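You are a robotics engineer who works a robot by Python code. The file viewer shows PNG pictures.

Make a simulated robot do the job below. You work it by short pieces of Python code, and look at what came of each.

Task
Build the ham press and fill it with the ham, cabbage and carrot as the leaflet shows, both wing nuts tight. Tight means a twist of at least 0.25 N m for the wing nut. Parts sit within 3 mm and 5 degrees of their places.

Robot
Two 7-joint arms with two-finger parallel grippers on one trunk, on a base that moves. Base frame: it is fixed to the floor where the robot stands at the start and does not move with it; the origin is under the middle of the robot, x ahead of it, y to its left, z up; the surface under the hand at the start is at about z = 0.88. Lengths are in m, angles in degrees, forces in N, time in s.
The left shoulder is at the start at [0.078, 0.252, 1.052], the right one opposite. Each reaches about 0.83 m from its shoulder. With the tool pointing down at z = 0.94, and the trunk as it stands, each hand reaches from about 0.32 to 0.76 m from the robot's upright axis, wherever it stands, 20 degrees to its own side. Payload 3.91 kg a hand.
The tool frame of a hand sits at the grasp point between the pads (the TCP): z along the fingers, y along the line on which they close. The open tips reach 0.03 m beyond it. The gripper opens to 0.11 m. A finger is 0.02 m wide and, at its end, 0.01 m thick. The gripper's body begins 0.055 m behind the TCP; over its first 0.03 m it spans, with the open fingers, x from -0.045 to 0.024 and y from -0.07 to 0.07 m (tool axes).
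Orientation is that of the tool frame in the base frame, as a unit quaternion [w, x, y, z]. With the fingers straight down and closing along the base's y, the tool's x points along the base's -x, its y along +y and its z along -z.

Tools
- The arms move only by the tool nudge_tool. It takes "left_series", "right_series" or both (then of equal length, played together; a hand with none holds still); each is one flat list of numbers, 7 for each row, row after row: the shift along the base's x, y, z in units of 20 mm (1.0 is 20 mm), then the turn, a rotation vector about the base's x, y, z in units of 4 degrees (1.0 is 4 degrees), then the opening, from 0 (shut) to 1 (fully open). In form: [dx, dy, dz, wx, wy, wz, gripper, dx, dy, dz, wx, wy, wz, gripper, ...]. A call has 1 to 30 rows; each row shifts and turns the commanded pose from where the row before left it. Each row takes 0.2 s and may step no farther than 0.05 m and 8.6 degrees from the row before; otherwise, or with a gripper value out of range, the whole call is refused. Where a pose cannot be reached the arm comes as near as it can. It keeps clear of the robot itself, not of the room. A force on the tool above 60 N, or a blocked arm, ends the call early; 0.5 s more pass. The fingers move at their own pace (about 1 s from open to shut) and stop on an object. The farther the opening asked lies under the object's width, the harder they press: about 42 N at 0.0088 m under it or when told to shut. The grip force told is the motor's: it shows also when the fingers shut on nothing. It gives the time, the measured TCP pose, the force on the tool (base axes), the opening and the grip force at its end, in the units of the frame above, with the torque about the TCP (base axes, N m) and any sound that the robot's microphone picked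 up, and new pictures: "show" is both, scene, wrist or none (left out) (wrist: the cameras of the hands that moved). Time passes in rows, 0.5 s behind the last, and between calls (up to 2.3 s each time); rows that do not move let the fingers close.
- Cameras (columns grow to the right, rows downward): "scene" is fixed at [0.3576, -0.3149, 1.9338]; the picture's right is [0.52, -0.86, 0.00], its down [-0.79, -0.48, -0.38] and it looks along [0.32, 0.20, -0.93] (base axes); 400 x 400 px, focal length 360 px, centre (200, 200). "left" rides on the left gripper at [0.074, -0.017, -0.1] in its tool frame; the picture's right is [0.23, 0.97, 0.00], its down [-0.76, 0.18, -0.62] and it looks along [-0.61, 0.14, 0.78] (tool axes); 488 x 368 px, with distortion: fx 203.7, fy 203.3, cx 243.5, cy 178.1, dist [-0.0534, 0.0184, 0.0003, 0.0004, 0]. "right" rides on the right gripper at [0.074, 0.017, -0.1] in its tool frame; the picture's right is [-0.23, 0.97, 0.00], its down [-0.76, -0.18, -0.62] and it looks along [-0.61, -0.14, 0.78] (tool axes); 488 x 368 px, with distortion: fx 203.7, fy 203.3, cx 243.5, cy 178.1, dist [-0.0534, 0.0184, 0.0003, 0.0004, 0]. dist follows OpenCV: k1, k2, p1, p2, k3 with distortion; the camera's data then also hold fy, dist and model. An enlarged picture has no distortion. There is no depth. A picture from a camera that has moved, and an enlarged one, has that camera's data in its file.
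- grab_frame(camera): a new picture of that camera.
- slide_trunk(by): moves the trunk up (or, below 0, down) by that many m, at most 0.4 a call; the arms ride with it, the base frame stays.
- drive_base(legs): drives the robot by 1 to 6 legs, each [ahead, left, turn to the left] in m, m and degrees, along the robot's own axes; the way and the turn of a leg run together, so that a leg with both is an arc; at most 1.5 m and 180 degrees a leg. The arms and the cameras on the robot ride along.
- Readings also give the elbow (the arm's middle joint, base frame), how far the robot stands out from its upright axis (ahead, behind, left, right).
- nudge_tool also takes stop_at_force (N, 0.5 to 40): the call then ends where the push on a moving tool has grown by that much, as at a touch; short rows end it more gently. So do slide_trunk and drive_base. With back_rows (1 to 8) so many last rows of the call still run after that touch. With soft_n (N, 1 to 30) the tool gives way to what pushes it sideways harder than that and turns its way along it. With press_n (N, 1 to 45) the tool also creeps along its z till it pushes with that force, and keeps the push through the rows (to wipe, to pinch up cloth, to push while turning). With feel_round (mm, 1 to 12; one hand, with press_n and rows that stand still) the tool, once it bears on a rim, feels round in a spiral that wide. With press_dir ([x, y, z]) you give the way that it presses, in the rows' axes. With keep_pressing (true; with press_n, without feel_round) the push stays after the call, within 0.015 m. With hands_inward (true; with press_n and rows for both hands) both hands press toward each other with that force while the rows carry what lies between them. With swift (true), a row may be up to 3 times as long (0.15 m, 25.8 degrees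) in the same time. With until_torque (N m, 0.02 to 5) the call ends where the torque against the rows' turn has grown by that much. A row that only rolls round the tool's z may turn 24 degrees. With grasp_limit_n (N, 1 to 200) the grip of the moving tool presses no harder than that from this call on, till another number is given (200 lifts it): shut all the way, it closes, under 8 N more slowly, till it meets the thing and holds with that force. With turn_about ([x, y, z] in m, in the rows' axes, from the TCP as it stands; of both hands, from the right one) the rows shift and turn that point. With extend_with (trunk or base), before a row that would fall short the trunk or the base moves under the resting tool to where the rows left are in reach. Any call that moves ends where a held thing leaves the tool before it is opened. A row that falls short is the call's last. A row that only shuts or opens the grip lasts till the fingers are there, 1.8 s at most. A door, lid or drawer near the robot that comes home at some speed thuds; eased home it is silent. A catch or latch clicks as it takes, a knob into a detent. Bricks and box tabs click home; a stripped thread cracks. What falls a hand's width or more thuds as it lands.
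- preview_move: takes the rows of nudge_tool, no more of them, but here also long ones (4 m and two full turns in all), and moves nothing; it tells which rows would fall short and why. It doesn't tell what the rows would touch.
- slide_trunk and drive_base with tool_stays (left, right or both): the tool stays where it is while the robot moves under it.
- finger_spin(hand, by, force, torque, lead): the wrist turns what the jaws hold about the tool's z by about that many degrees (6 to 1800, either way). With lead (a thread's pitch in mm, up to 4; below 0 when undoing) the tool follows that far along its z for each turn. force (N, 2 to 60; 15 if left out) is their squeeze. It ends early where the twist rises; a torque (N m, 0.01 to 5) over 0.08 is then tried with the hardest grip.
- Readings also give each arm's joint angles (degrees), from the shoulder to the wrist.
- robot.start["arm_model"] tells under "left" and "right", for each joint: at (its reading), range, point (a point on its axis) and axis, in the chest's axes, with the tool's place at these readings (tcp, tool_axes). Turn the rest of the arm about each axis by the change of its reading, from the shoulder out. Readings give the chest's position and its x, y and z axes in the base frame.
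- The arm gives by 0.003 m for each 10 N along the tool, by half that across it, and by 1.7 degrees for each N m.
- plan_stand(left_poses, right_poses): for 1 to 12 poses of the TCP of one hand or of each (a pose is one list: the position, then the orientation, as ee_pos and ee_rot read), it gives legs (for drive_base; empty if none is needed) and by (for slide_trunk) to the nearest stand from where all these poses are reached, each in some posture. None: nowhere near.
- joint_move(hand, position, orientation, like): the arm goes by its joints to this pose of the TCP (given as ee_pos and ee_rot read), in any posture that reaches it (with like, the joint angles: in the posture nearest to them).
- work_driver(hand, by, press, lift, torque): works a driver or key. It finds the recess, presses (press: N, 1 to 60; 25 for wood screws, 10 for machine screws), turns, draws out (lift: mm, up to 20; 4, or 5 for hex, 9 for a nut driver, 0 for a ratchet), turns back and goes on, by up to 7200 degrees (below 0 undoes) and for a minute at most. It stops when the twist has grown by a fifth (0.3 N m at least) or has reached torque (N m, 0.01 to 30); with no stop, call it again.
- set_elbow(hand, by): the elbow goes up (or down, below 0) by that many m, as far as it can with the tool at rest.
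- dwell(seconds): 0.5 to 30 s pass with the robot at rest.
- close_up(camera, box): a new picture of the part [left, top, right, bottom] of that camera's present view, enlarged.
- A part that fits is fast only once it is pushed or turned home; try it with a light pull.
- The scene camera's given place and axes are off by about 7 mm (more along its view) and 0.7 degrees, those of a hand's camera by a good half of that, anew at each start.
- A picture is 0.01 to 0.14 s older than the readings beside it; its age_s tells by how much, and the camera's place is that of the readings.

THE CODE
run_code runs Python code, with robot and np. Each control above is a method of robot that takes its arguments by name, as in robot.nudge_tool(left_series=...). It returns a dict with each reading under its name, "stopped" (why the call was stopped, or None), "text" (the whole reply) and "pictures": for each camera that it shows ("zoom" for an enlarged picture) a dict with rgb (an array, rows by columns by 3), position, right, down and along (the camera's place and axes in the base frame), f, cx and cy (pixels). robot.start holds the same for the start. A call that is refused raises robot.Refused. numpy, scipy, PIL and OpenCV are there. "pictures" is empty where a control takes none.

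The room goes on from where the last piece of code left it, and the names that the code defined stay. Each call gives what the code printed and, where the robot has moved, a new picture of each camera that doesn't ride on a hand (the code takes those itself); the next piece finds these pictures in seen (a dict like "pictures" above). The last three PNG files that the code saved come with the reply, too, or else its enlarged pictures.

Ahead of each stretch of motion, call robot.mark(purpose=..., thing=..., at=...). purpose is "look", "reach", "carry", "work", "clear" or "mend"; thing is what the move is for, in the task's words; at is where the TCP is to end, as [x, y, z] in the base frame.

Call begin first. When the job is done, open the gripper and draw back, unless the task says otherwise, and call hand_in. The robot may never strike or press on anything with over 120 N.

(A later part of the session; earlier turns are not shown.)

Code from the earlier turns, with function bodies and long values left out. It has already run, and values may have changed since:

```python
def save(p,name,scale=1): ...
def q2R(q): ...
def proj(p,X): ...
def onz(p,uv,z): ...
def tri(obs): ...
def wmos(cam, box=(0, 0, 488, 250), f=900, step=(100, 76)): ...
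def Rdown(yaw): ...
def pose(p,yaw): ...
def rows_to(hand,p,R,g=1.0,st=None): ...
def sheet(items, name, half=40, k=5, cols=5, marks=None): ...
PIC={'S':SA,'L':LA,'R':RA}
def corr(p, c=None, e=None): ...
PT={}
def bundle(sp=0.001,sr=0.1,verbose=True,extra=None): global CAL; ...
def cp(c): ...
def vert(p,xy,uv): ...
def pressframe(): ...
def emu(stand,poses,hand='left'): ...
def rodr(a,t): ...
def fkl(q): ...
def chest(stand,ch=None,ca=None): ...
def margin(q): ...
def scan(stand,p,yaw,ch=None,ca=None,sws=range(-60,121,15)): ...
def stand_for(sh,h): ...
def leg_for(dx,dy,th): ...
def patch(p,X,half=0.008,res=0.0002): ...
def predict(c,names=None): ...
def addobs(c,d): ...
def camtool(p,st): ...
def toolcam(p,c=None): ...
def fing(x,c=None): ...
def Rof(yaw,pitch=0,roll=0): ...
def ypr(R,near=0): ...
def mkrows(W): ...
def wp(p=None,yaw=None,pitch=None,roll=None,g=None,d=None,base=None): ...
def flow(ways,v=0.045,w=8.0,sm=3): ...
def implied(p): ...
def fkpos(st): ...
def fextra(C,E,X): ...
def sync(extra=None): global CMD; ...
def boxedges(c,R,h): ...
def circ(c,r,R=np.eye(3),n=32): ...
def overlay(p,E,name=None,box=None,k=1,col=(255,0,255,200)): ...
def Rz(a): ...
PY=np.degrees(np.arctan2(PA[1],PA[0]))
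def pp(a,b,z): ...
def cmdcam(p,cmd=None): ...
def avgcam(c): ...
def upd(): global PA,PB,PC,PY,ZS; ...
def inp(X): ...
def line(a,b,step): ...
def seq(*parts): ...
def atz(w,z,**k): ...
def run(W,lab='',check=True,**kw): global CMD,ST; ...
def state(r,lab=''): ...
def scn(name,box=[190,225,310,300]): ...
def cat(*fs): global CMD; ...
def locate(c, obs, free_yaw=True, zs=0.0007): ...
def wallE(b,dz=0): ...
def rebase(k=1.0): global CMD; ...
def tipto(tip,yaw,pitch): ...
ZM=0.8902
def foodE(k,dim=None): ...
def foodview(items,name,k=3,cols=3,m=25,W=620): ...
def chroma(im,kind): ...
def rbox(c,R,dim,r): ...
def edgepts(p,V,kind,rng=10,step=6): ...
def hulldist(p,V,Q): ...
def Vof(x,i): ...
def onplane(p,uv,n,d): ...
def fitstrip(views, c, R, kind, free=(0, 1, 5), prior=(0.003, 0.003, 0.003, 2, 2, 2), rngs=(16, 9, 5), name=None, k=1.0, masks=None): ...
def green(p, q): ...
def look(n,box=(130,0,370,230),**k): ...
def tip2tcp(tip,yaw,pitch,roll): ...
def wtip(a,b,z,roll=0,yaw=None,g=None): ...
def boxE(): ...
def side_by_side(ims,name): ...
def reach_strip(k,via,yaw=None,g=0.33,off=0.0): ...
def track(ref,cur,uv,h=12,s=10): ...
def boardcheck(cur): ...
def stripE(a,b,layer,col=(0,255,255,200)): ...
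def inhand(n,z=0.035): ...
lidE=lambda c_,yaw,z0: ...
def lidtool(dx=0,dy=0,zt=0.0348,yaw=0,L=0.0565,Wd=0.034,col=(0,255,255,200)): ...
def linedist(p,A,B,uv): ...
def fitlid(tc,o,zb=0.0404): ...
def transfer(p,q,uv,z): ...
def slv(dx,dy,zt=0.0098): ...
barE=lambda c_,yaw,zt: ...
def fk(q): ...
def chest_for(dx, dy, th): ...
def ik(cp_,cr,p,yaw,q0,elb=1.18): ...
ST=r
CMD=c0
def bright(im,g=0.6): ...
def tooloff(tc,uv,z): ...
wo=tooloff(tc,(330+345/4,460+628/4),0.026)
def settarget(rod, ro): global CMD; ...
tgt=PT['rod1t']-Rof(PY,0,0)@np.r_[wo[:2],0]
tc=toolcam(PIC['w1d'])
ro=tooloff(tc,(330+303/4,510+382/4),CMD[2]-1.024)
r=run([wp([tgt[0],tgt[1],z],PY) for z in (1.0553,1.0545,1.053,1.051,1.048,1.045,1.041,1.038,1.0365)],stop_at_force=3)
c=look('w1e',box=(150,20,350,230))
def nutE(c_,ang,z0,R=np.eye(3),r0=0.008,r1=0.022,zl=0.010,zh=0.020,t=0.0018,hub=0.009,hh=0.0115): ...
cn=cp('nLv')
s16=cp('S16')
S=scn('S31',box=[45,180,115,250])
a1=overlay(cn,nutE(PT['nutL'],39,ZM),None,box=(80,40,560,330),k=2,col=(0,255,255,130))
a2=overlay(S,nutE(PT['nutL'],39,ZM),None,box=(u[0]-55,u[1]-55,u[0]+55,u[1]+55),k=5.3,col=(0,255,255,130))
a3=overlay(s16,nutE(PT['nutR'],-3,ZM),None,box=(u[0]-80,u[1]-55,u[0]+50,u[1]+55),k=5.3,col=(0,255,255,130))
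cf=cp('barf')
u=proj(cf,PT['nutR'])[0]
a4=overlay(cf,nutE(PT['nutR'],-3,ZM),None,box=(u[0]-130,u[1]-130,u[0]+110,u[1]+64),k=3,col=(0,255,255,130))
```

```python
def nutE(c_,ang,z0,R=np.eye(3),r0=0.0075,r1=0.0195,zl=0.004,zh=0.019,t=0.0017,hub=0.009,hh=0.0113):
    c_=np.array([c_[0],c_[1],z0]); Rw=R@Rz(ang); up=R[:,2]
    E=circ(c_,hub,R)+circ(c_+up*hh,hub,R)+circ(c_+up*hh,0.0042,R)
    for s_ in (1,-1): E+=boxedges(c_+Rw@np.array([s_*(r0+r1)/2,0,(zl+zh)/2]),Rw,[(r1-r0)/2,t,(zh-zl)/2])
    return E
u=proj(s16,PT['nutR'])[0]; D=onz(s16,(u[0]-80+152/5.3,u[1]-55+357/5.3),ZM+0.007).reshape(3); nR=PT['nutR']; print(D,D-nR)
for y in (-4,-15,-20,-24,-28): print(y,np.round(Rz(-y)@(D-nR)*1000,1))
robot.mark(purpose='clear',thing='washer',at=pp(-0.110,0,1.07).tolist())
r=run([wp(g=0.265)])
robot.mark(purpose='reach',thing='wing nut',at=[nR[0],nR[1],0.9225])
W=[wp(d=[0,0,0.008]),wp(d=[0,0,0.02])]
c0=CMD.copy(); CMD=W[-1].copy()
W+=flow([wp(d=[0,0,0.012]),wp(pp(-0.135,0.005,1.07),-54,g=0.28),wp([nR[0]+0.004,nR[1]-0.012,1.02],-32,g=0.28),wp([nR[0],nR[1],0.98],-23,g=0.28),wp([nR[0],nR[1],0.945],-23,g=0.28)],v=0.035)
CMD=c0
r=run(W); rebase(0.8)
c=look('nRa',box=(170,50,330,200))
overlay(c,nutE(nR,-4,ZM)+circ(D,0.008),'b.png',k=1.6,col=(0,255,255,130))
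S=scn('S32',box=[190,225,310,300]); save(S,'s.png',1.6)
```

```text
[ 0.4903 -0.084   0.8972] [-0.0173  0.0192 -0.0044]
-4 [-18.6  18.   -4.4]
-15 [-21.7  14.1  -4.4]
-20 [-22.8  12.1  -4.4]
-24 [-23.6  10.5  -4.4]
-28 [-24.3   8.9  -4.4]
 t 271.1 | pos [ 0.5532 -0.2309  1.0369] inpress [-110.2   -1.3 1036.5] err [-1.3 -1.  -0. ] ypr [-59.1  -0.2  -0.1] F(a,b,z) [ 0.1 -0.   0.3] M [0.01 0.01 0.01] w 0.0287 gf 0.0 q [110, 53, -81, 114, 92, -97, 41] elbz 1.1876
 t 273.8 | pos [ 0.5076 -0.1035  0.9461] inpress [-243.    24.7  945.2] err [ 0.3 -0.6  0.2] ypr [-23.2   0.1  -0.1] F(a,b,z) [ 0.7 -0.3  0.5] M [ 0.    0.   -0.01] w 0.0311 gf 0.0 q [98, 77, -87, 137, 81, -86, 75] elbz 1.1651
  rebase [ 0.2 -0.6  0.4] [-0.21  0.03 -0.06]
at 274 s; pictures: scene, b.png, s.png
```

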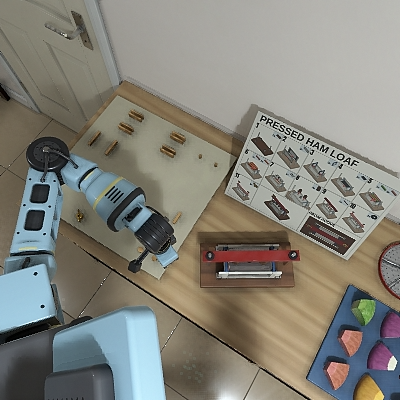

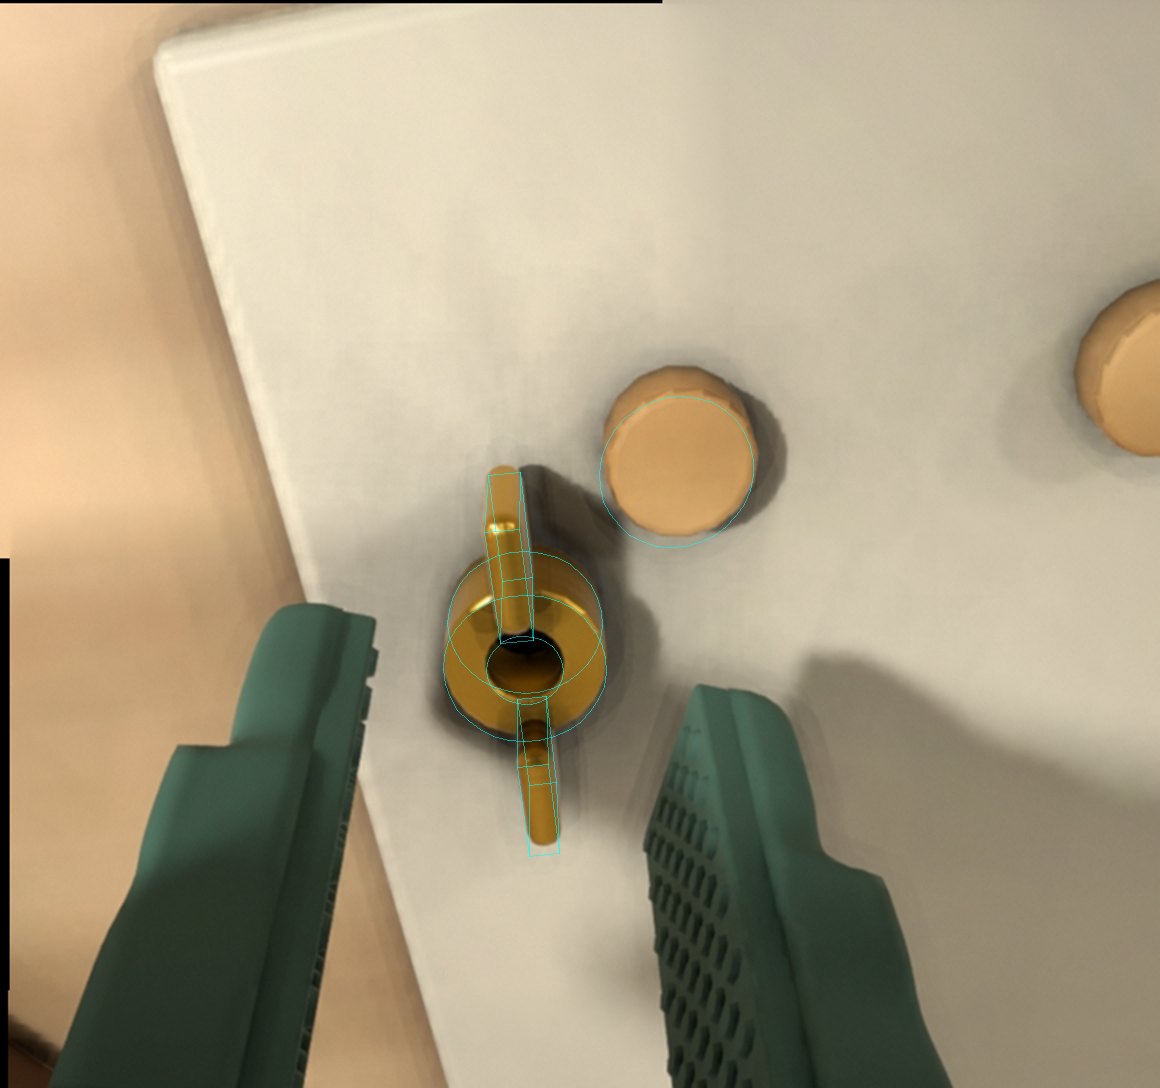

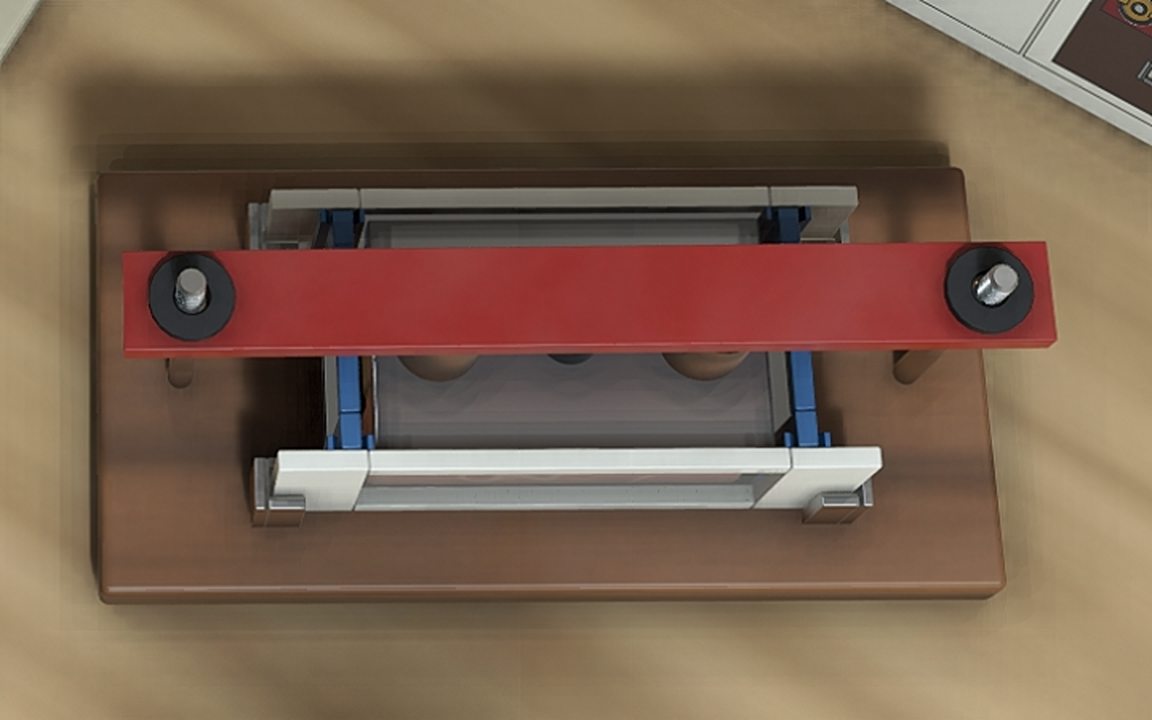

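```python
m=locate('nRa',{'nutR':(525.3/1.6,665.5/1.6)}); print(m[:3]-CMD[:3]); CMD[:3]=0.8*m[:3]+0.2*CMD[:3]
r=run([wp([nR[0],nR[1],z],g=0.225) for z in (0.938,0.931,0.926,0.9228)],stop_at_force=3); print(r['stopped'])
r=run([wp(g=0)],grasp_limit_n=30); rebase(0)
c=look('nRg',box=(190,80,310,220)); tc=toolcam(PIC['nRg'])
def nutT(dx,dy,zb,ang):
    # nut in the tool frame (z down): bottom at zb
    return nutE([dx,dy],ang,zb,R=np.diag([1.,-1,-1]))
overlay(tc,nutT(0,-0.0003,0.0326,19),'b.png',k=2,col=(0,255,255,130))
```

```text
located [-242.6   25.1  945.2] [36.01  0.01 -0.03] res [-0.  0.]
[ 0.0008 -0.0003 -0.0001]
 t 275.1 | pos [ 0.5064 -0.1056  0.9238] inpress [-242.7   22.7  922.9] err [-1.3 -1.9  0.1] ypr [-23.2   0.2  -0.1] F(a,b,z) [ 0.  -0.9  0.4] M [-0.01  0.02 -0.01] w 0.025 gf 0.1 q [95, 76, -88, 136, 77, -83, 76] elbz 1.1571
None
 t 276.0 | pos [ 0.5064 -0.1055  0.9239] inpress [-242.8   22.8  923. ] err [-1.2 -1.8  0.2] ypr [-23.2   0.2  -0.1] F(a,b,z) [0.  0.1 0.3] M [ 0.01 -0.03 -0.02] w 0.0159 gf 25.1 q [95, 76, -88, 136, 77, -83, 76] elbz 1.1571
  rebase [-1.4 -1.5  0.6] [-0.11  0.18 -0.12]
at 276 s; pictures: scene, b.png
```

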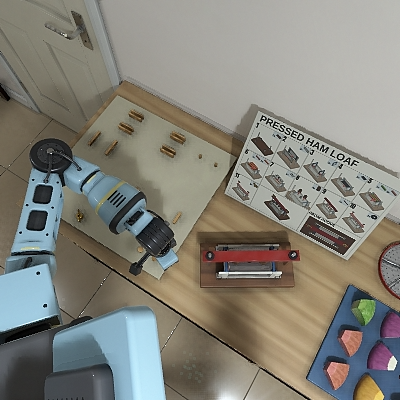

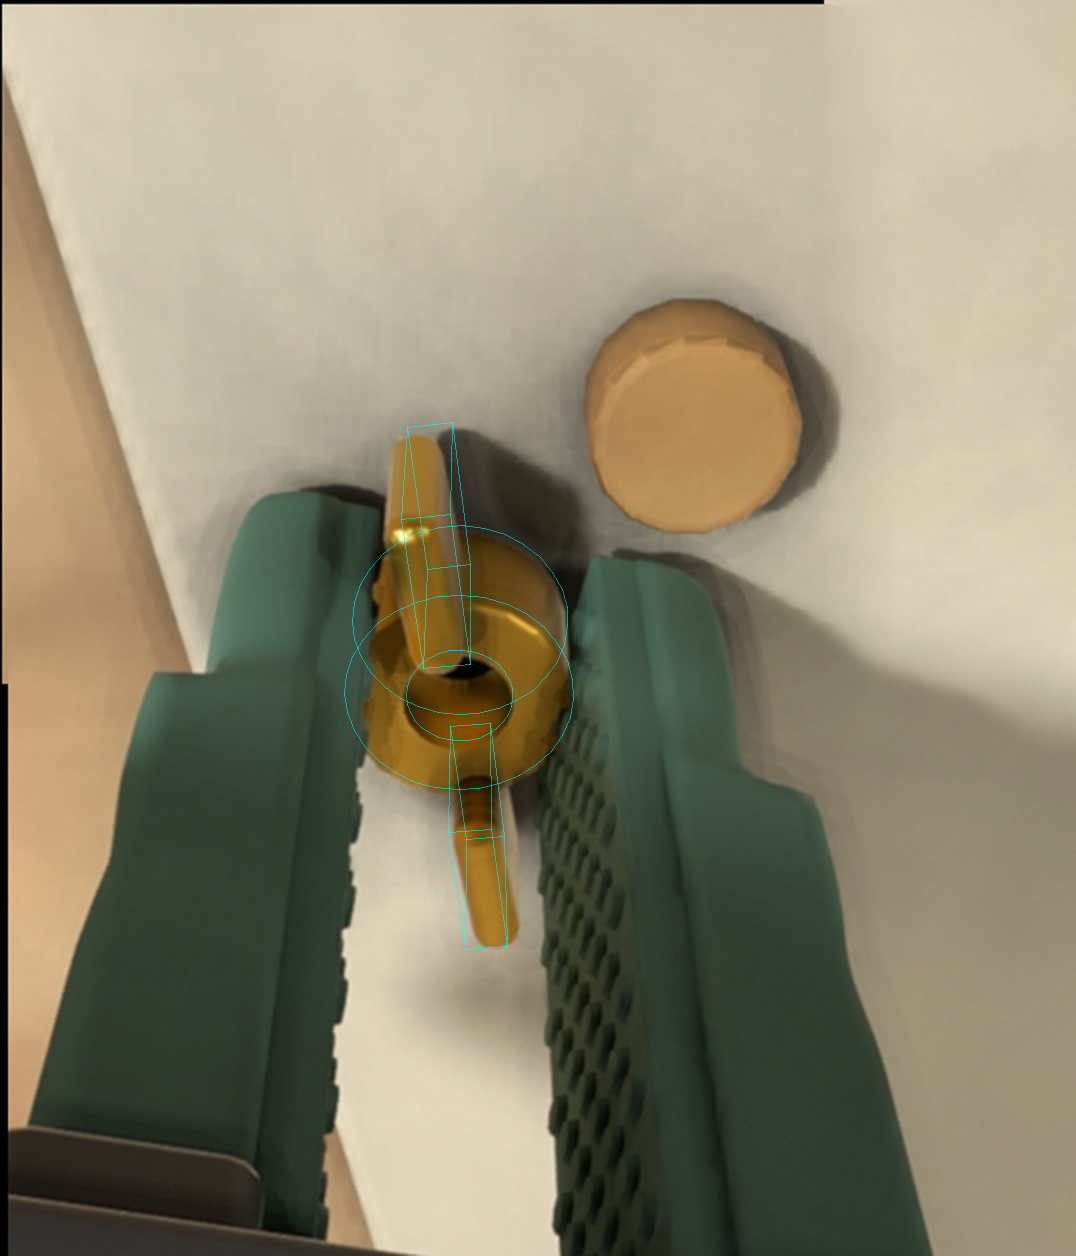

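```python
robot.mark(purpose='carry',thing='wing nut',at=pp(0.110,0,1.056).tolist())
r2=PT['rod2t']
W=[wp(d=[0,0,0.006])]+flow([wp(d=[0,0,0.045]),wp([0.56,-0.125,1.0],-12),wp([0.655,-0.22,1.05],25),wp(pp(0.08,0.055,1.098),68),wp([r2[0],r2[1],1.102],90),wp([r2[0],r2[1],1.08],90)],v=0.04)
r=run(W); rebase(0.7)
c=look('nRh',box=(150,20,350,230)); tc=toolcam(PIC['nRh']); save(c,'b.png',1)
overlay(tc,nutT(-0.0007,-0.0003,0.0332,22)+circ([0,0,CMD[2]-1.024],0.0032),'a.png',box=(330,440,510,700),k=4,col=(0,255,255,110))
```

```text
t 280.5 | pos [ 0.6662 -0.4209  1.0789] inpress [ 110.6   -2.3 1078.8] err [-1.6 -1.5 -1.2] ypr [90.   0.1 -0.1] F(a,b,z) [ 0.7 -0.4 -1. ] M [ 0.01 -0.01  0.01] w 0.0159 gf 24.6 q [116, 14, -82, 46, 87, -100, 160] elbz 1.2192
  rebase [-1.2 -1.4 -0.5] [ 0.16  0.05 -0.19]
at 280 s; pictures: scene, b.png, a.png
```

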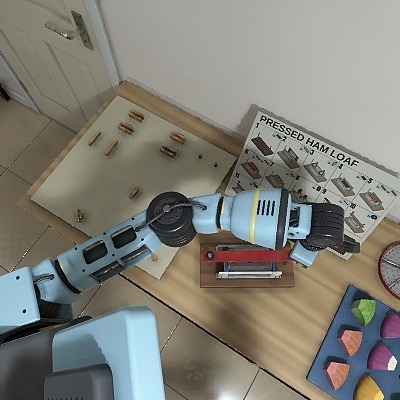

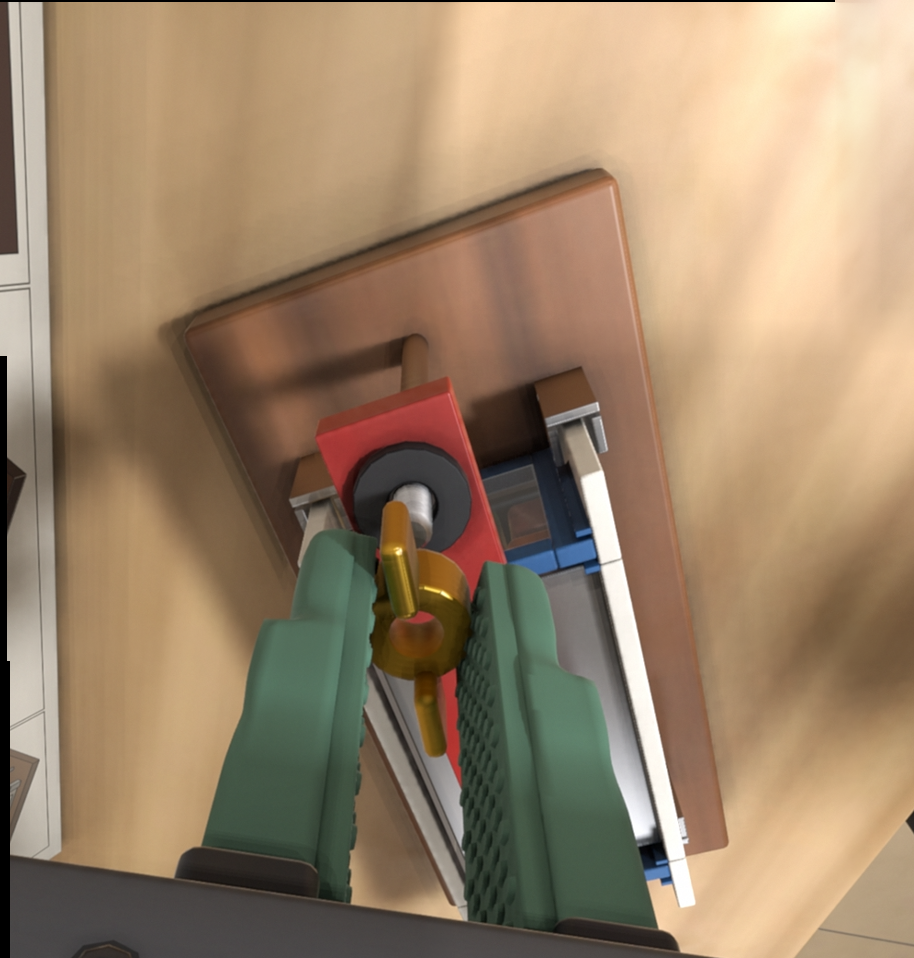

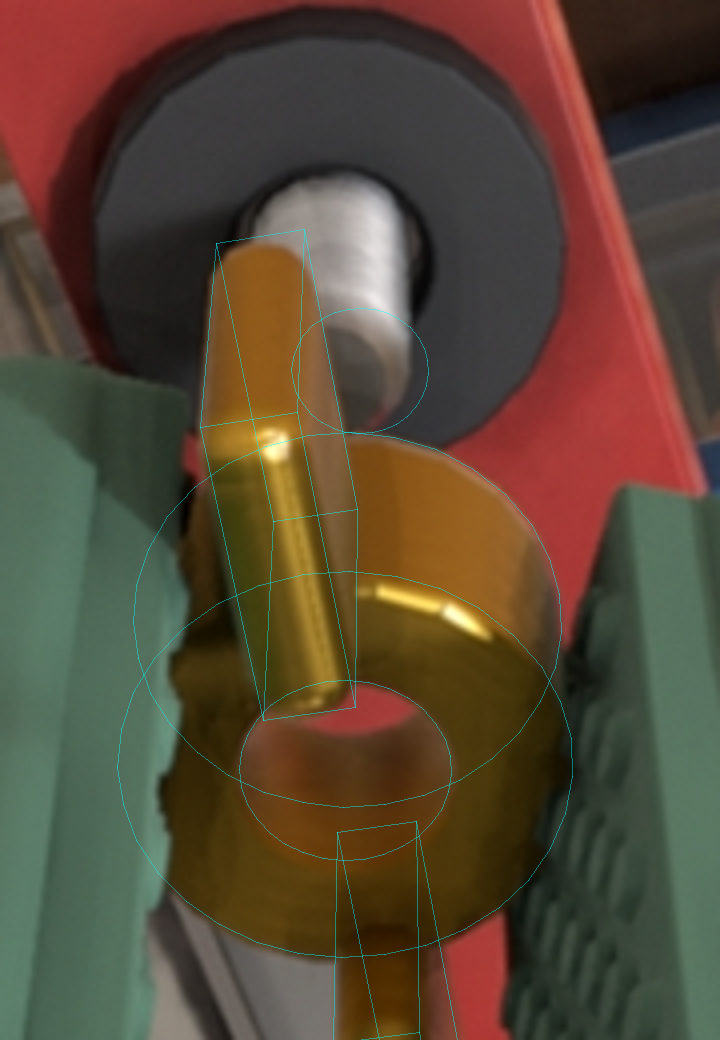

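```python
def rodT(ro,zt,wo=(0,0)):
    return circ([ro[0],ro[1],zt],0.003)+circ([ro[0],ro[1],zt+0.001],0.004)+circ([ro[0],ro[1],zt+0.0155],0.004)+circ([ro[0]+wo[0],ro[1]+wo[1],zt+0.0155],0.012)
zt=CMD[2]-1.024
ro=tooloff(tc,(330+331/4,440+379/4),zt); print(ro)
a1=overlay(tc,rodT(ro,zt),None,box=(330,430,510,600),k=4,col=(0,255,255,110))
no=np.array([-0.0007,-0.0003,0]); settarget('rod2t',ro)
tgt=PT['rod2t']-Rof(90,0,0)@no; print(inp(tgt))
r=run([wp([tgt[0],tgt[1],z],90) for z in (1.074,1.067,1.0625,1.0605)]); rebase(0)
c=look('nRd',box=(150,20,350,230)); tc=toolcam(PIC['nRd'])
a2=overlay(tc,rodT(no,CMD[2]-1.024),None,box=(330,470,510,640),k=4,col=(0,255,255,110))
side_by_side([bright(a1,0.8),bright(a2,0.8)],'a.png')
```

```text
[-0.0007 -0.0013  0.0557]
  from rod [ 110.    -1.5 1079.7] cmd [ 110.5   -1.3 1079.7]
[ 110.5   -0.7 1024. ]
 t 281.5 | pos [ 0.6667 -0.4211  1.061 ] inpress [ 110.7   -2.2 1061.7] err [-1.2 -0.9  1.2] ypr [90.  0. -0.] F(a,b,z) [-0.4 -0.2 -0.3] M [-0.01  0.01  0.  ] w 0.0159 gf 24.6 q [115, 15, -84, 47, 88, -98, 161] elbz 1.2121
  rebase [-1.3 -0.6  1.2] [-0.05 -0.   -0.08]
at 282 s; pictures: scene, a.png
```

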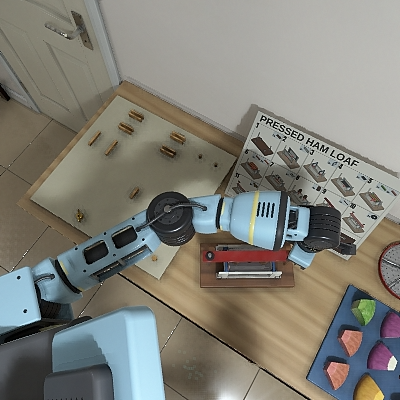

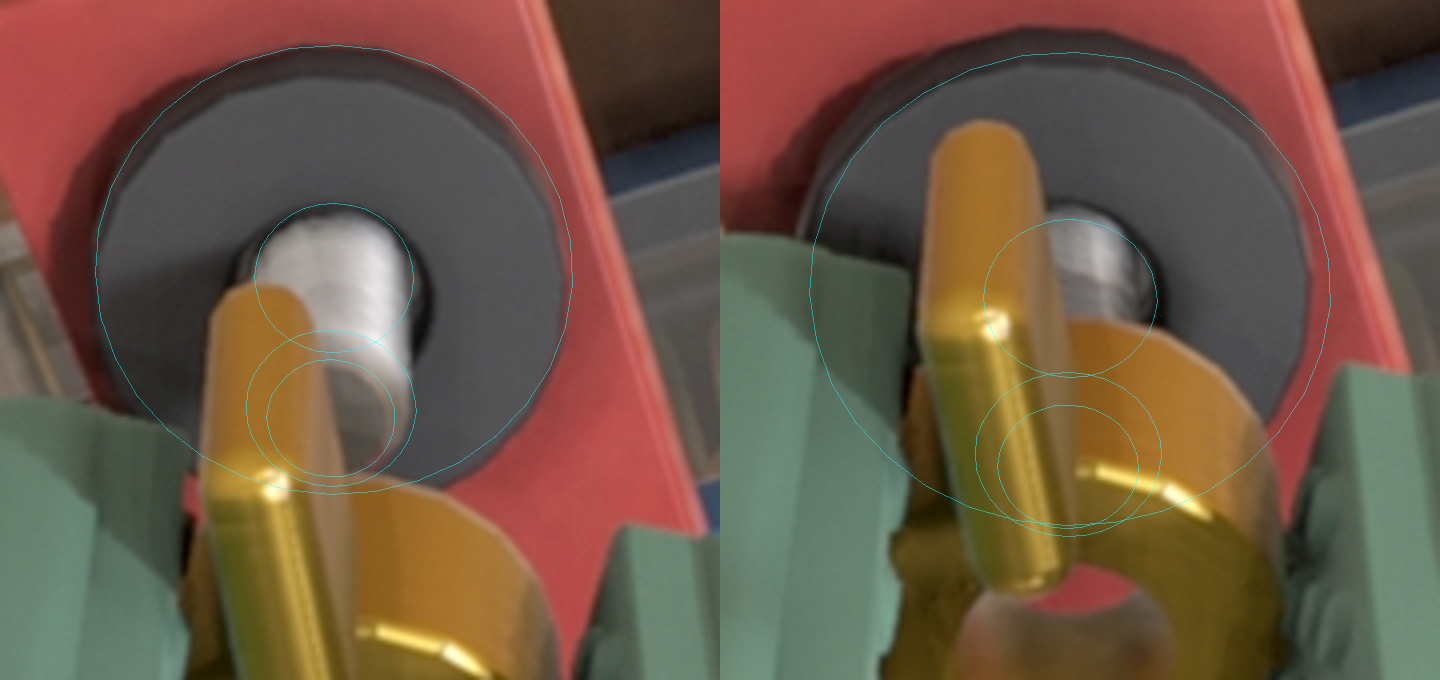

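```python
CMD[2]+=0.0008
settarget('rod2t',no+np.array([0.0005,-0.00055,0]))
r=run([wp([tgt[0],tgt[1],z],90) for z in (1.0603,1.059,1.058,1.057,1.056,1.055,1.054,1.053,1.052)],stop_at_force=3); print(r['stopped']); rebase(0)
c=look('nRe',box=(150,20,350,230)); tc=toolcam(PIC['nRe'])
bright(overlay(tc,rodT(no,CMD[2]-1.024)+nutT(-0.0007,-0.0003,0.0332,22),None,box=(330,470,510,700),k=4,col=(0,255,255,90)),0.8).save('a.png')
```

```text
from rod [ 109.8   -0.9 1024. ] cmd [ 110.5   -0.7 1061.3]
 t 283.7 | pos [ 0.6665 -0.4214  1.0518] inpress [ 111.1   -2.3 1052.2] err [-1.1 -1.3  0.2] ypr [90.  0. -0.] F(a,b,z) [-0.7 -0.   0.3] M [0.03 0.01 0.01] w 0.0159 gf 25.1 q [114, 15, -84, 47, 87, -97, 161] elbz 1.2077
None
  rebase [-0.7 -1.1  0.3] [-0.    0.05 -0.07]
at 284 s; pictures: scene, a.png
```

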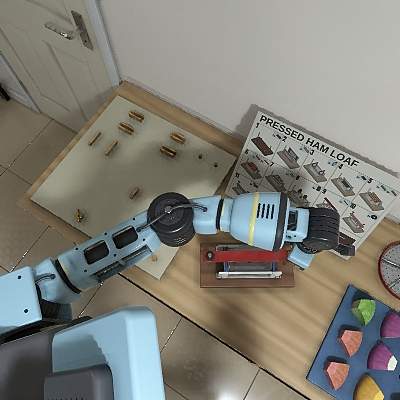

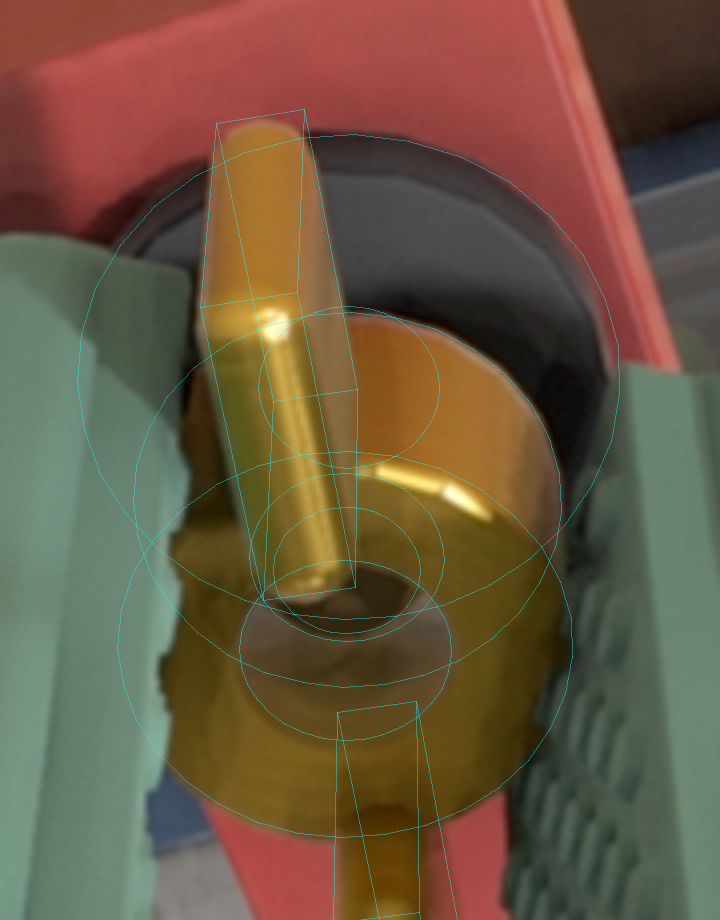

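```python
r=run([wp([tgt[0],tgt[1],z],90) for z in np.arange(1.051,1.0429,-0.001)],stop_at_force=3); print(r['stopped']); rebase(0)
c=look('nRf',box=(150,20,350,230)); tc=toolcam(PIC['nRf'])
bright(overlay(tc,rodT(no,CMD[2]-1.024)[:64]+nutT(-0.0007,-0.0003,0.0332,22),None,box=(330,470,510,700),k=4,col=(0,255,255,90)),0.8).save('a.png')
```

```text
t 285.4 | pos [ 0.6682 -0.4213  1.0486] inpress [ 111.6   -1.6 1048.7] err [-0.2 -1.4  0. ] ypr [90.  0. -0.] F(a,b,z) [ 0.9 -0.2  1. ] M [ 0.05 -0.02  0.01] w 0.0159 gf 24.6 q [113, 15, -84, 47, 87, -96, 161] elbz 1.206
   STOP stopped in row 6 (left hand): the force on the tool changed by as much as was asked; the commanded pose now lies on the row's line, as far along as the tool got
stopped in row 6 (left hand): the force on the tool changed by as much as was asked; the commanded pose now lies on the row's line, as far along as the tool got
  rebase [ 0.2 -1.3  0.2] [-0.07 -0.   -0.19]
at 285 s; pictures: scene, a.png
```

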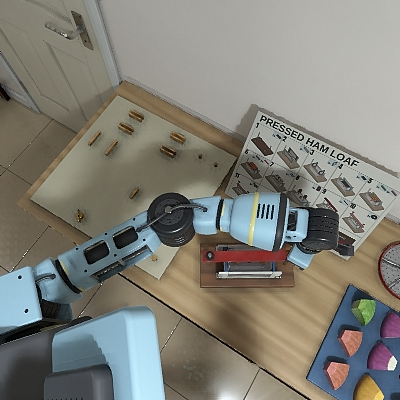

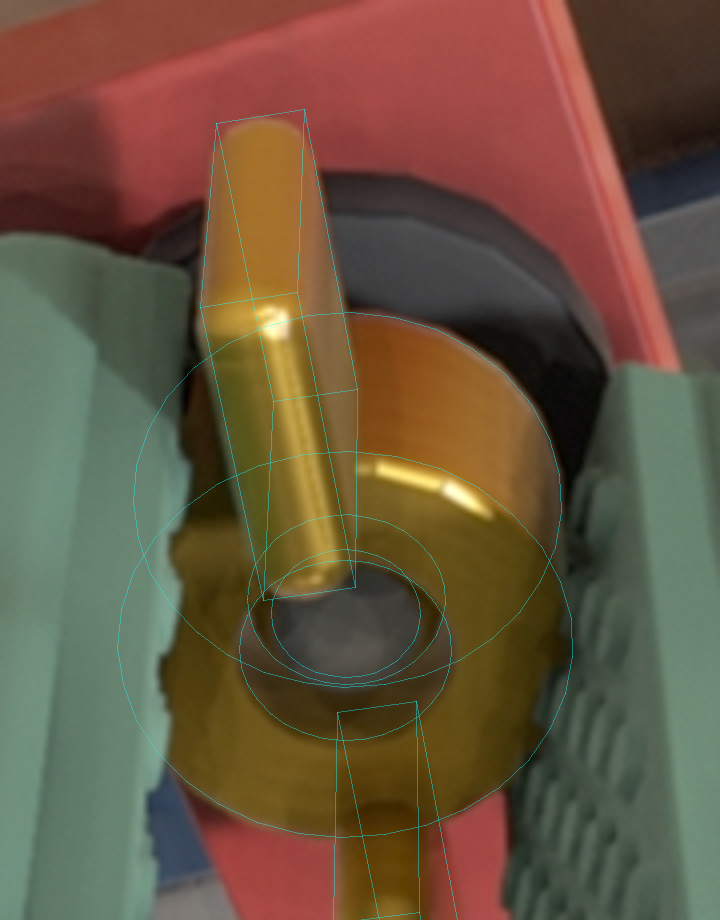

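```python
def sync(r,k=0.0):
    global CMD,ST
    ST=r; meas=0.5*(np.array(r['left_ee_pos'])+fkpos(r)); y=ypr(q2R(r['left_ee_rot']),CMD[3]); return meas,y
def turn(deg,step=20,g=None,hold=0,**kw):
    # pure rolls about the vertical; deg<0 is clockwise from above
    global CMD,ST
    n=int(np.ceil(abs(deg)/step)); g=CMD[6] if g is None else g
    rows=[0,0,0,0,0,deg/n/4,g]*n+[0,0,0,0,0,0,g]*hold
    r=robot.nudge_tool(left_series=[float(v) for v in rows],**kw); ST=r
    y0=CMD[3]; j0=turn.j7; CMD[6]=g
    y=ypr(q2R(r['left_ee_rot']),y0+(r['left_joint angles'][6]-j0))
    CMD[3]=y0+deg if r['stopped'] is None else y[0]
    turn.j7=r['left_joint angles'][6]
    state(r); return r
turn.j7=ST['left_joint angles'][6]
robot.mark(purpose='work',thing='wing nut',at=[tgt[0],tgt[1],1.040])
off=Rof(CMD[3],0,0)@np.array([-0.0006,0,0])
r=turn(-160,press_n=3,until_torque=0.15,turn_about=off.tolist(),hold=0)
print(r['text'][-400:])
```

```text
t 287.7 | pos [ 0.6667 -0.4188  1.0484] inpress [ 109.2   -0.9 1048.5] err [-0.9  1.  -0.1] ypr [-70.    0.1  -0.1] F(a,b,z) [-1.3  0.6  2.6] M [-0.02  0.04  0.09] w 0.0159 gf 25.0 q [111, 15, -79, 48, 82, -99, 1] elbz 1.1964
, 112.2, -58.6, 98.6, -110.0]
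right_elbow: [-0.0272, -0.6714, 1.3402]
left joints allow a turn about the tool's z of: [170.0, -170.0]
trunk travel left (down, up): [-0.447, 0.068]
robot x, y, heading: [0.0493, -0.1475, -38.5]
stands out: [0.701, 0.28, 0.382, 0.525]
chest position: [0.0743, -0.1683, 1.1966]
chest axes: [[0.7314, -0.5792, -0.3599], [0.6208, 0.784, -0.0001], [0.2822, -0.2233, 0.933]]
at 288 s; pictures: scene
```

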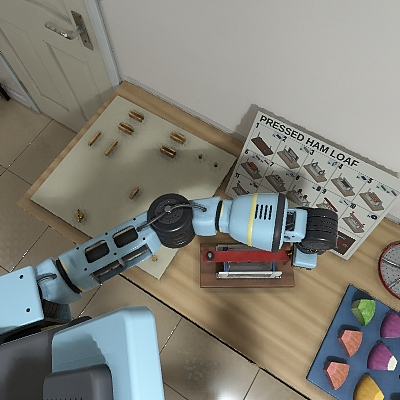

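```python
print(ST['left_moment'],ST['left_wrist_force'])
c=look('nR1',box=(150,20,350,230)); tc=toolcam(PIC['nR1']); tc0=toolcam(PIC['nRf'])
side_by_side([bright(overlay(t,circ([-0.0007,-0.0003,0.0245],0.003)+nutT(-0.0007,-0.0003,0.0332,22),None,box=(330,470,510,770),k=3.6,col=(0,255,255,90)),0.8) for t in (tc0,tc)],'a.png')
pr=predict('nR1',['r1c','r1d','r2c','r2d']); print(pr)
sheet([(c,uv,n) for n,uv in pr.items()],'b.png',half=25,k=6,cols=4)
```

```text
[0.02, 0.04, 0.09] [-0.1, 1.4, 2.6]
{'r1c': array([618.7586, 206.8624]), 'r1d': array([608.7087, 277.0447]), 'r2c': array([244.5485, 193.3747]), 'r2d': array([250.3626, 263.6726])}
at 288 s; pictures: a.png, b.png
```

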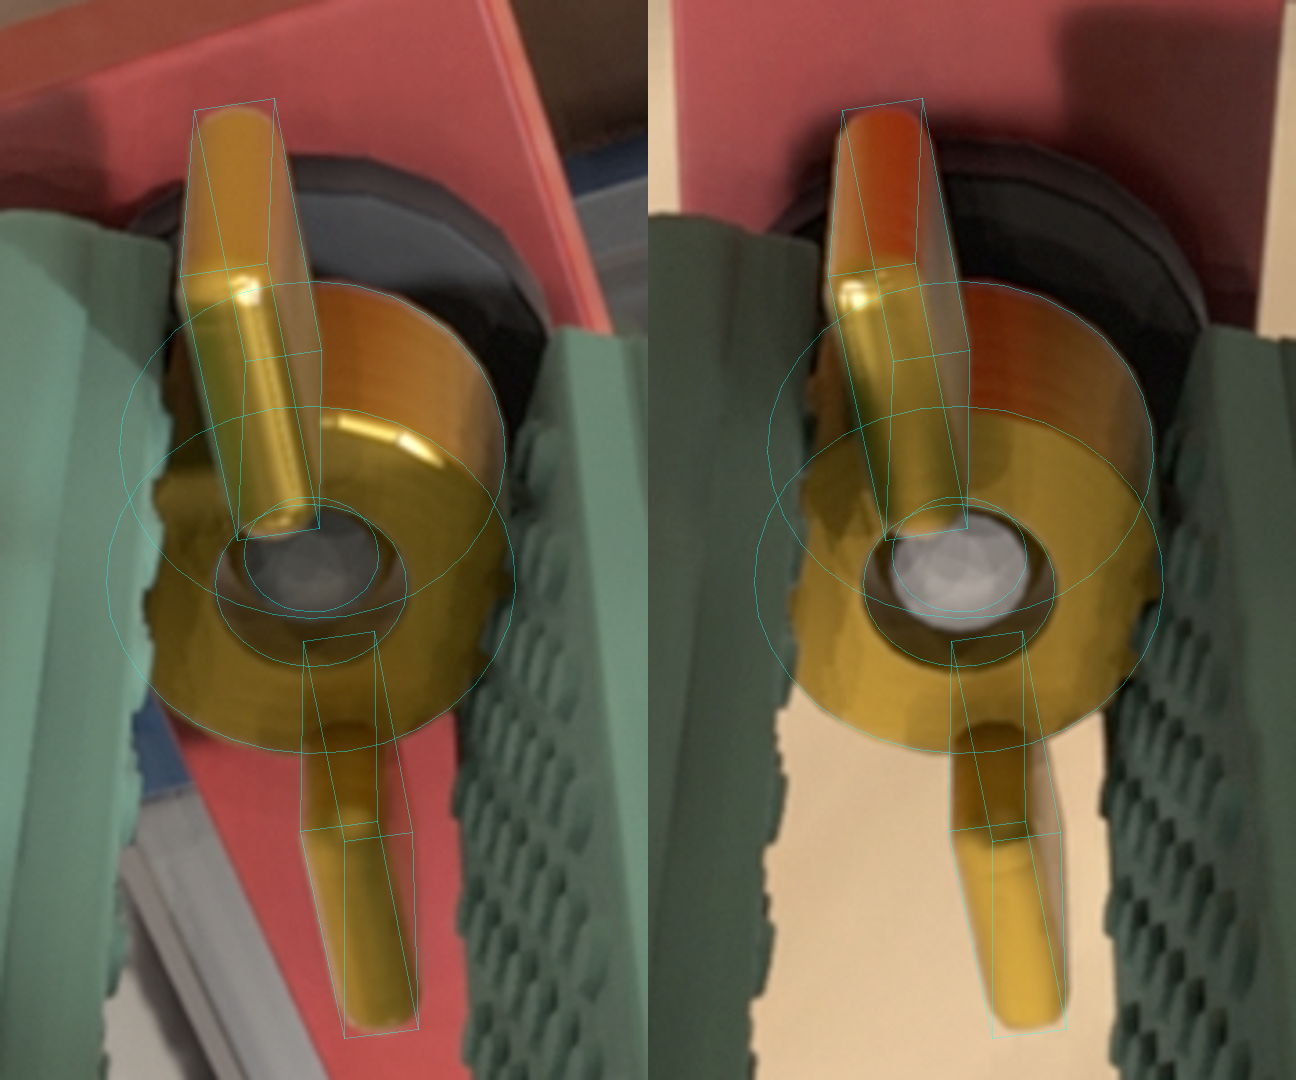

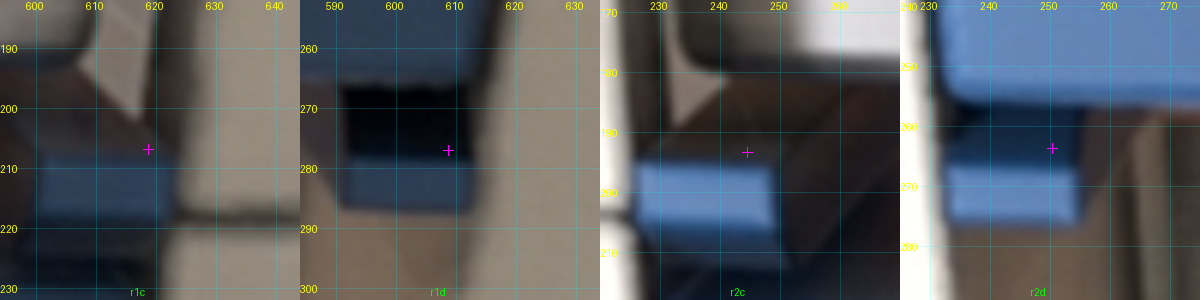

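```python
off=Rof(CMD[3],0,0)@np.array([-0.0004,0,0])
r=turn(-164,step=21,press_n=2,until_torque=0.15,turn_about=off.tolist(),hold=0)
print(ST['left_moment'],ST['left_wrist_force'])
c=look('nR2',box=(150,20,350,230)); tc=toolcam(PIC['nR2'])
side_by_side([bright(overlay(toolcam(PIC[n]),circ([-0.0007,-0.0003,0.0245],0.003)+nutT(-0.0007,-0.0003,0.0332,22),None,box=(330,470,510,770),k=3.6,col=(0,255,255,90)),0.8) for n in ('nR1','nR2')],'a.png')
S=scn('S33',box=[190,225,310,300]); boardcheck(S); save(S,'s.png',1.6)
```

```text
t 290.1 | pos [ 0.6665 -0.4207  1.0468] inpress [ 110.6   -1.1 1046.7] err [-0.3 -0.3 -2. ] ypr [-234.2    0.4    0.2] F(a,b,z) [3.2 3.  0.2] M [0.04 0.01 0.04] w 0.0159 gf 24.7 q [110, 15, -76, 48, 80, -99, -163] elbz 1.1917
[0.03, -0.03, 0.04] [4.2, -1.2, 0.2]
rod1 [0.0, 0.12] 0.90 | rod2 [-1.5, -3.68] 0.12 | s1 [-0.23, 1.15] 0.51 | s3 [4.6, 3.91] 0.45 | s2 [0.0, -0.0] 0.96 | s4 [0.0, 0.23] 0.92 | cornerNL [-0.12, 0.12] 0.83 | cornerNR [0.0, 0.12] 0.99 | cornerFR [-4.6, -4.6] 0.67 | w1L [0.46, -0.34] 0.95 | w1R [1.15, 4.49] -0.19 | w2L [0.0, 0.12] 0.99 | w2R [-0.12, 0.46] 1.00 |
at 290 s; pictures: scene, a.png, s.png
```

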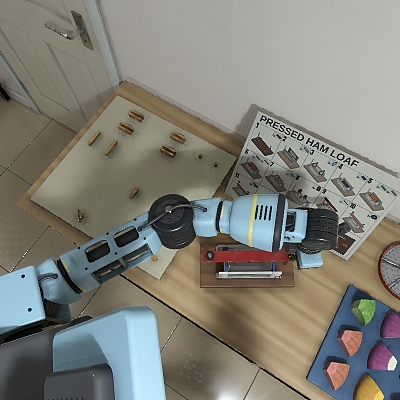

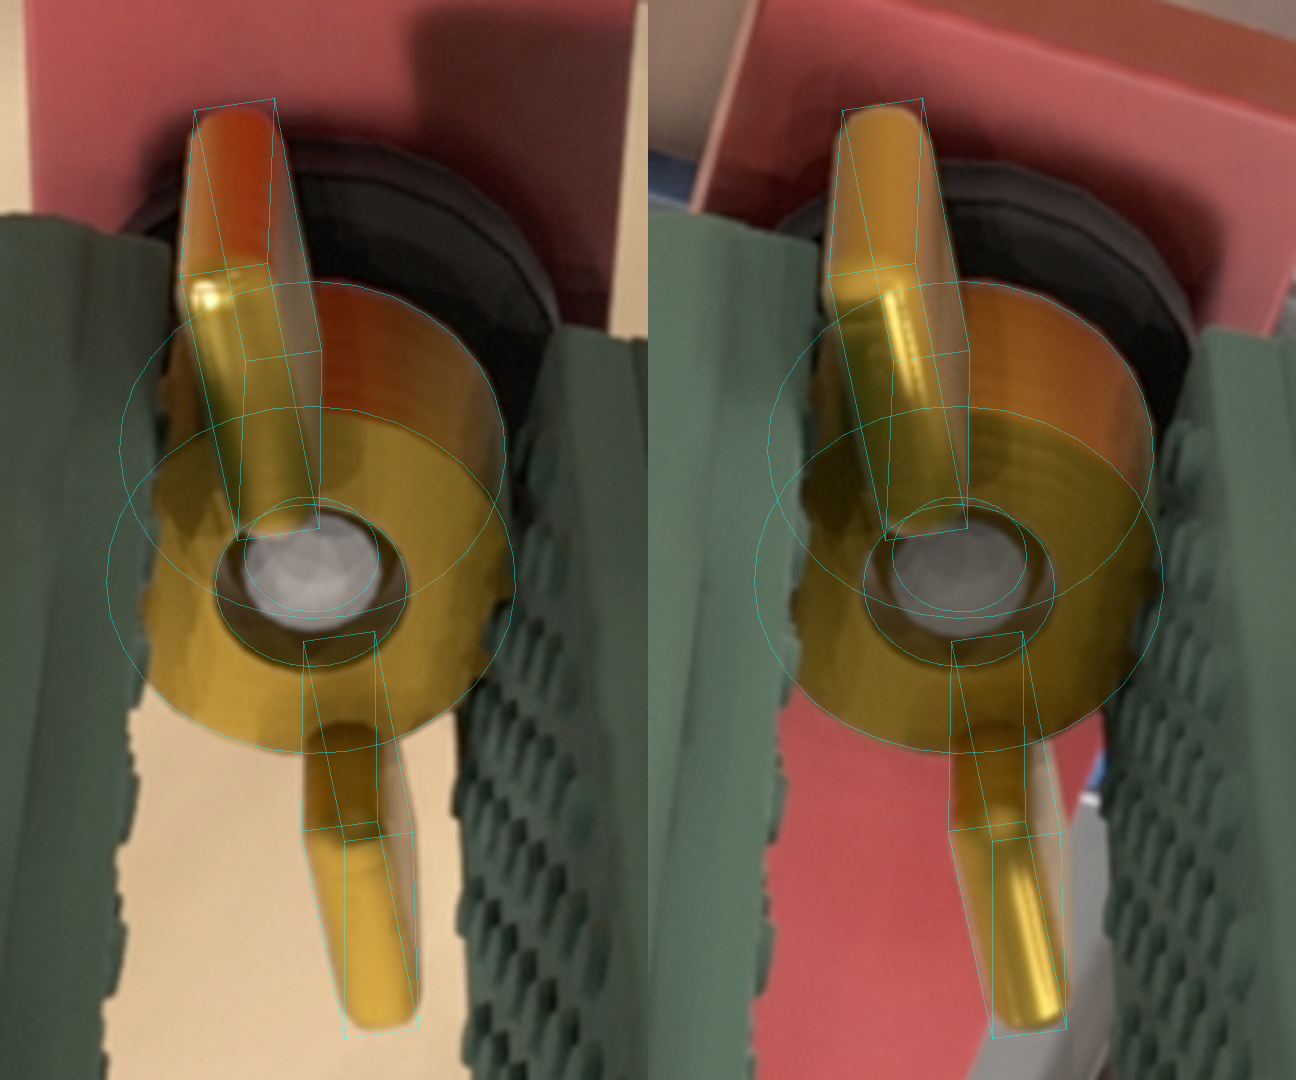

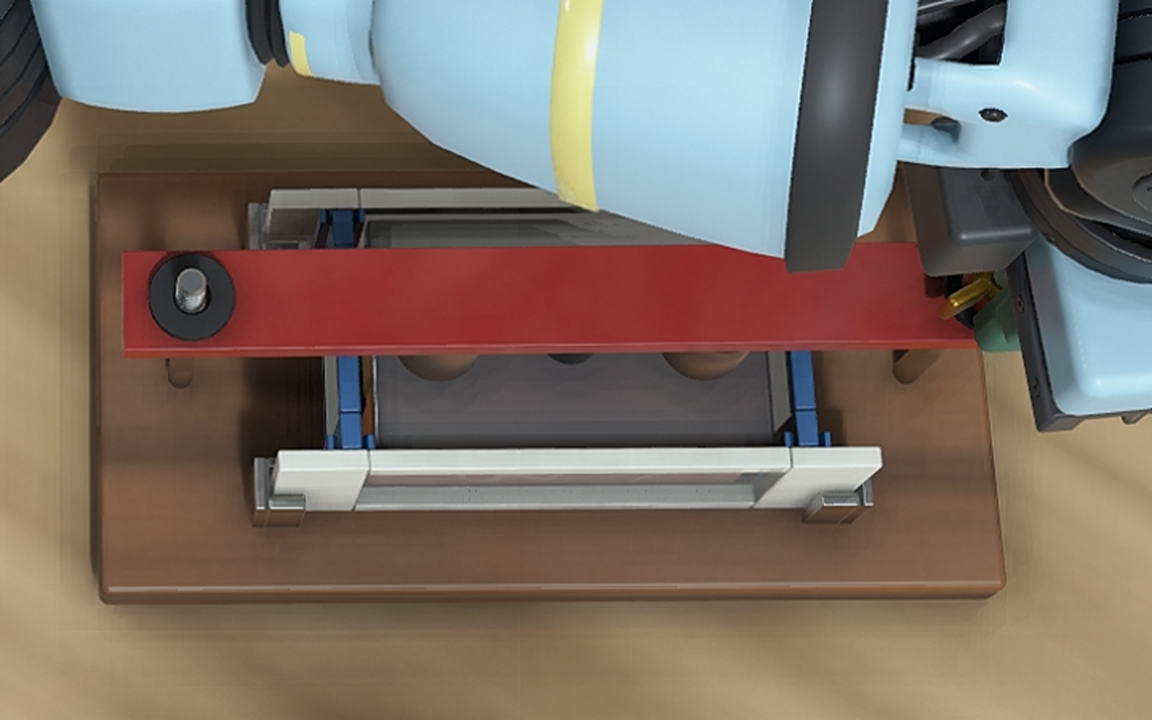

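```python
NUT={'th':-234+22.0,'zb':1.0141,'turned':324.0}
def back(phi,shift=(0,0,0),g=0.42,close=True,**kw):
    # open, roll back to yaw phi, small shift, shut
    global CMD,ST
    d=phi-CMD[3]; last=min(8.0,abs(d))*np.sign(d); n=int(np.ceil(abs(d-last)/23.5))
    rows=[0,0,0,0,0,0,g]+([0,0,0,0,0,(d-last)/n/4,g]*n if n else [])+[shift[0]/0.02,shift[1]/0.02,shift[2]/0.02,0,0,last/4,g]
    if close: rows+=[0,0,0,0,0,0,g]+[0,0,0,0,0,0,0]
    r=robot.nudge_tool(left_series=[float(v) for v in rows],**kw); ST=r
    CMD[3]=phi; CMD[:3]+=shift; CMD[6]=0 if close else g; turn.j7=r['left_joint angles'][6]; state(r); return r
def nutpic(n,ang,zb=0.0325,dx=0,dy=-0.0003,tip=None):
    look(n,box=(190,80,310,220)); t=toolcam(PIC[n]); u=proj(t,[0,0,0.02])[0]
    E=nutT(dx,dy,zb,ang)+(circ([dx,dy,tip],0.003) if tip is not None else [])
    return bright(overlay(t,E,None,box=(u[0]-95,u[1]-165,u[0]+85,u[1]+135),k=2.6,col=(0,255,255,90)),0.8)
CMD[:3]=[PT['rod2t'][0]-0.0003,PT['rod2t'][1]-0.00025,1.0473]
r=back(-7.0,shift=(0.0003,0.00025,-0.0007))
i1=nutpic('n3a',-25,tip=0.0226)
r=turn(-233,step=23.5,press_n=2,until_torque=0.15); print(r['left_moment'],r['left_wrist_force'])
i2=nutpic('n3b',-25,tip=0.0218); side_by_side([i1,i2],'a.png')
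```

```text
t 295.1 | pos [ 0.6675 -0.4199  1.0463] inpress [ 110.4   -0.1 1046.9] err [ 0.1 -0.3  0.3] ypr [-6.9  0.  -0.2] F(a,b,z) [-0.2  0.3 -0.1] M [-0.03 -0.02  0.03] w 0.0159 gf 24.6 q [107, 13, -66, 48, 71, -104, 63] elbz 1.1729
 t 298.3 | pos [ 0.6687 -0.4201  1.0465] inpress [ 110.9    0.3 1046.6] err [ 0.8 -0.5  0. ] ypr [-240.3   -0.    -0.2] F(a,b,z) [0.8 0.1 2.5] M [-0.01 -0.    0.03] w 0.0159 gf 25.0 q [108, 14, -71, 48, 76, -102, -170] elbz 1.1796
[-0.01, 0.01, 0.03] [0.5, -0.6, 2.5]
at 298 s; pictures: scene, a.png
```

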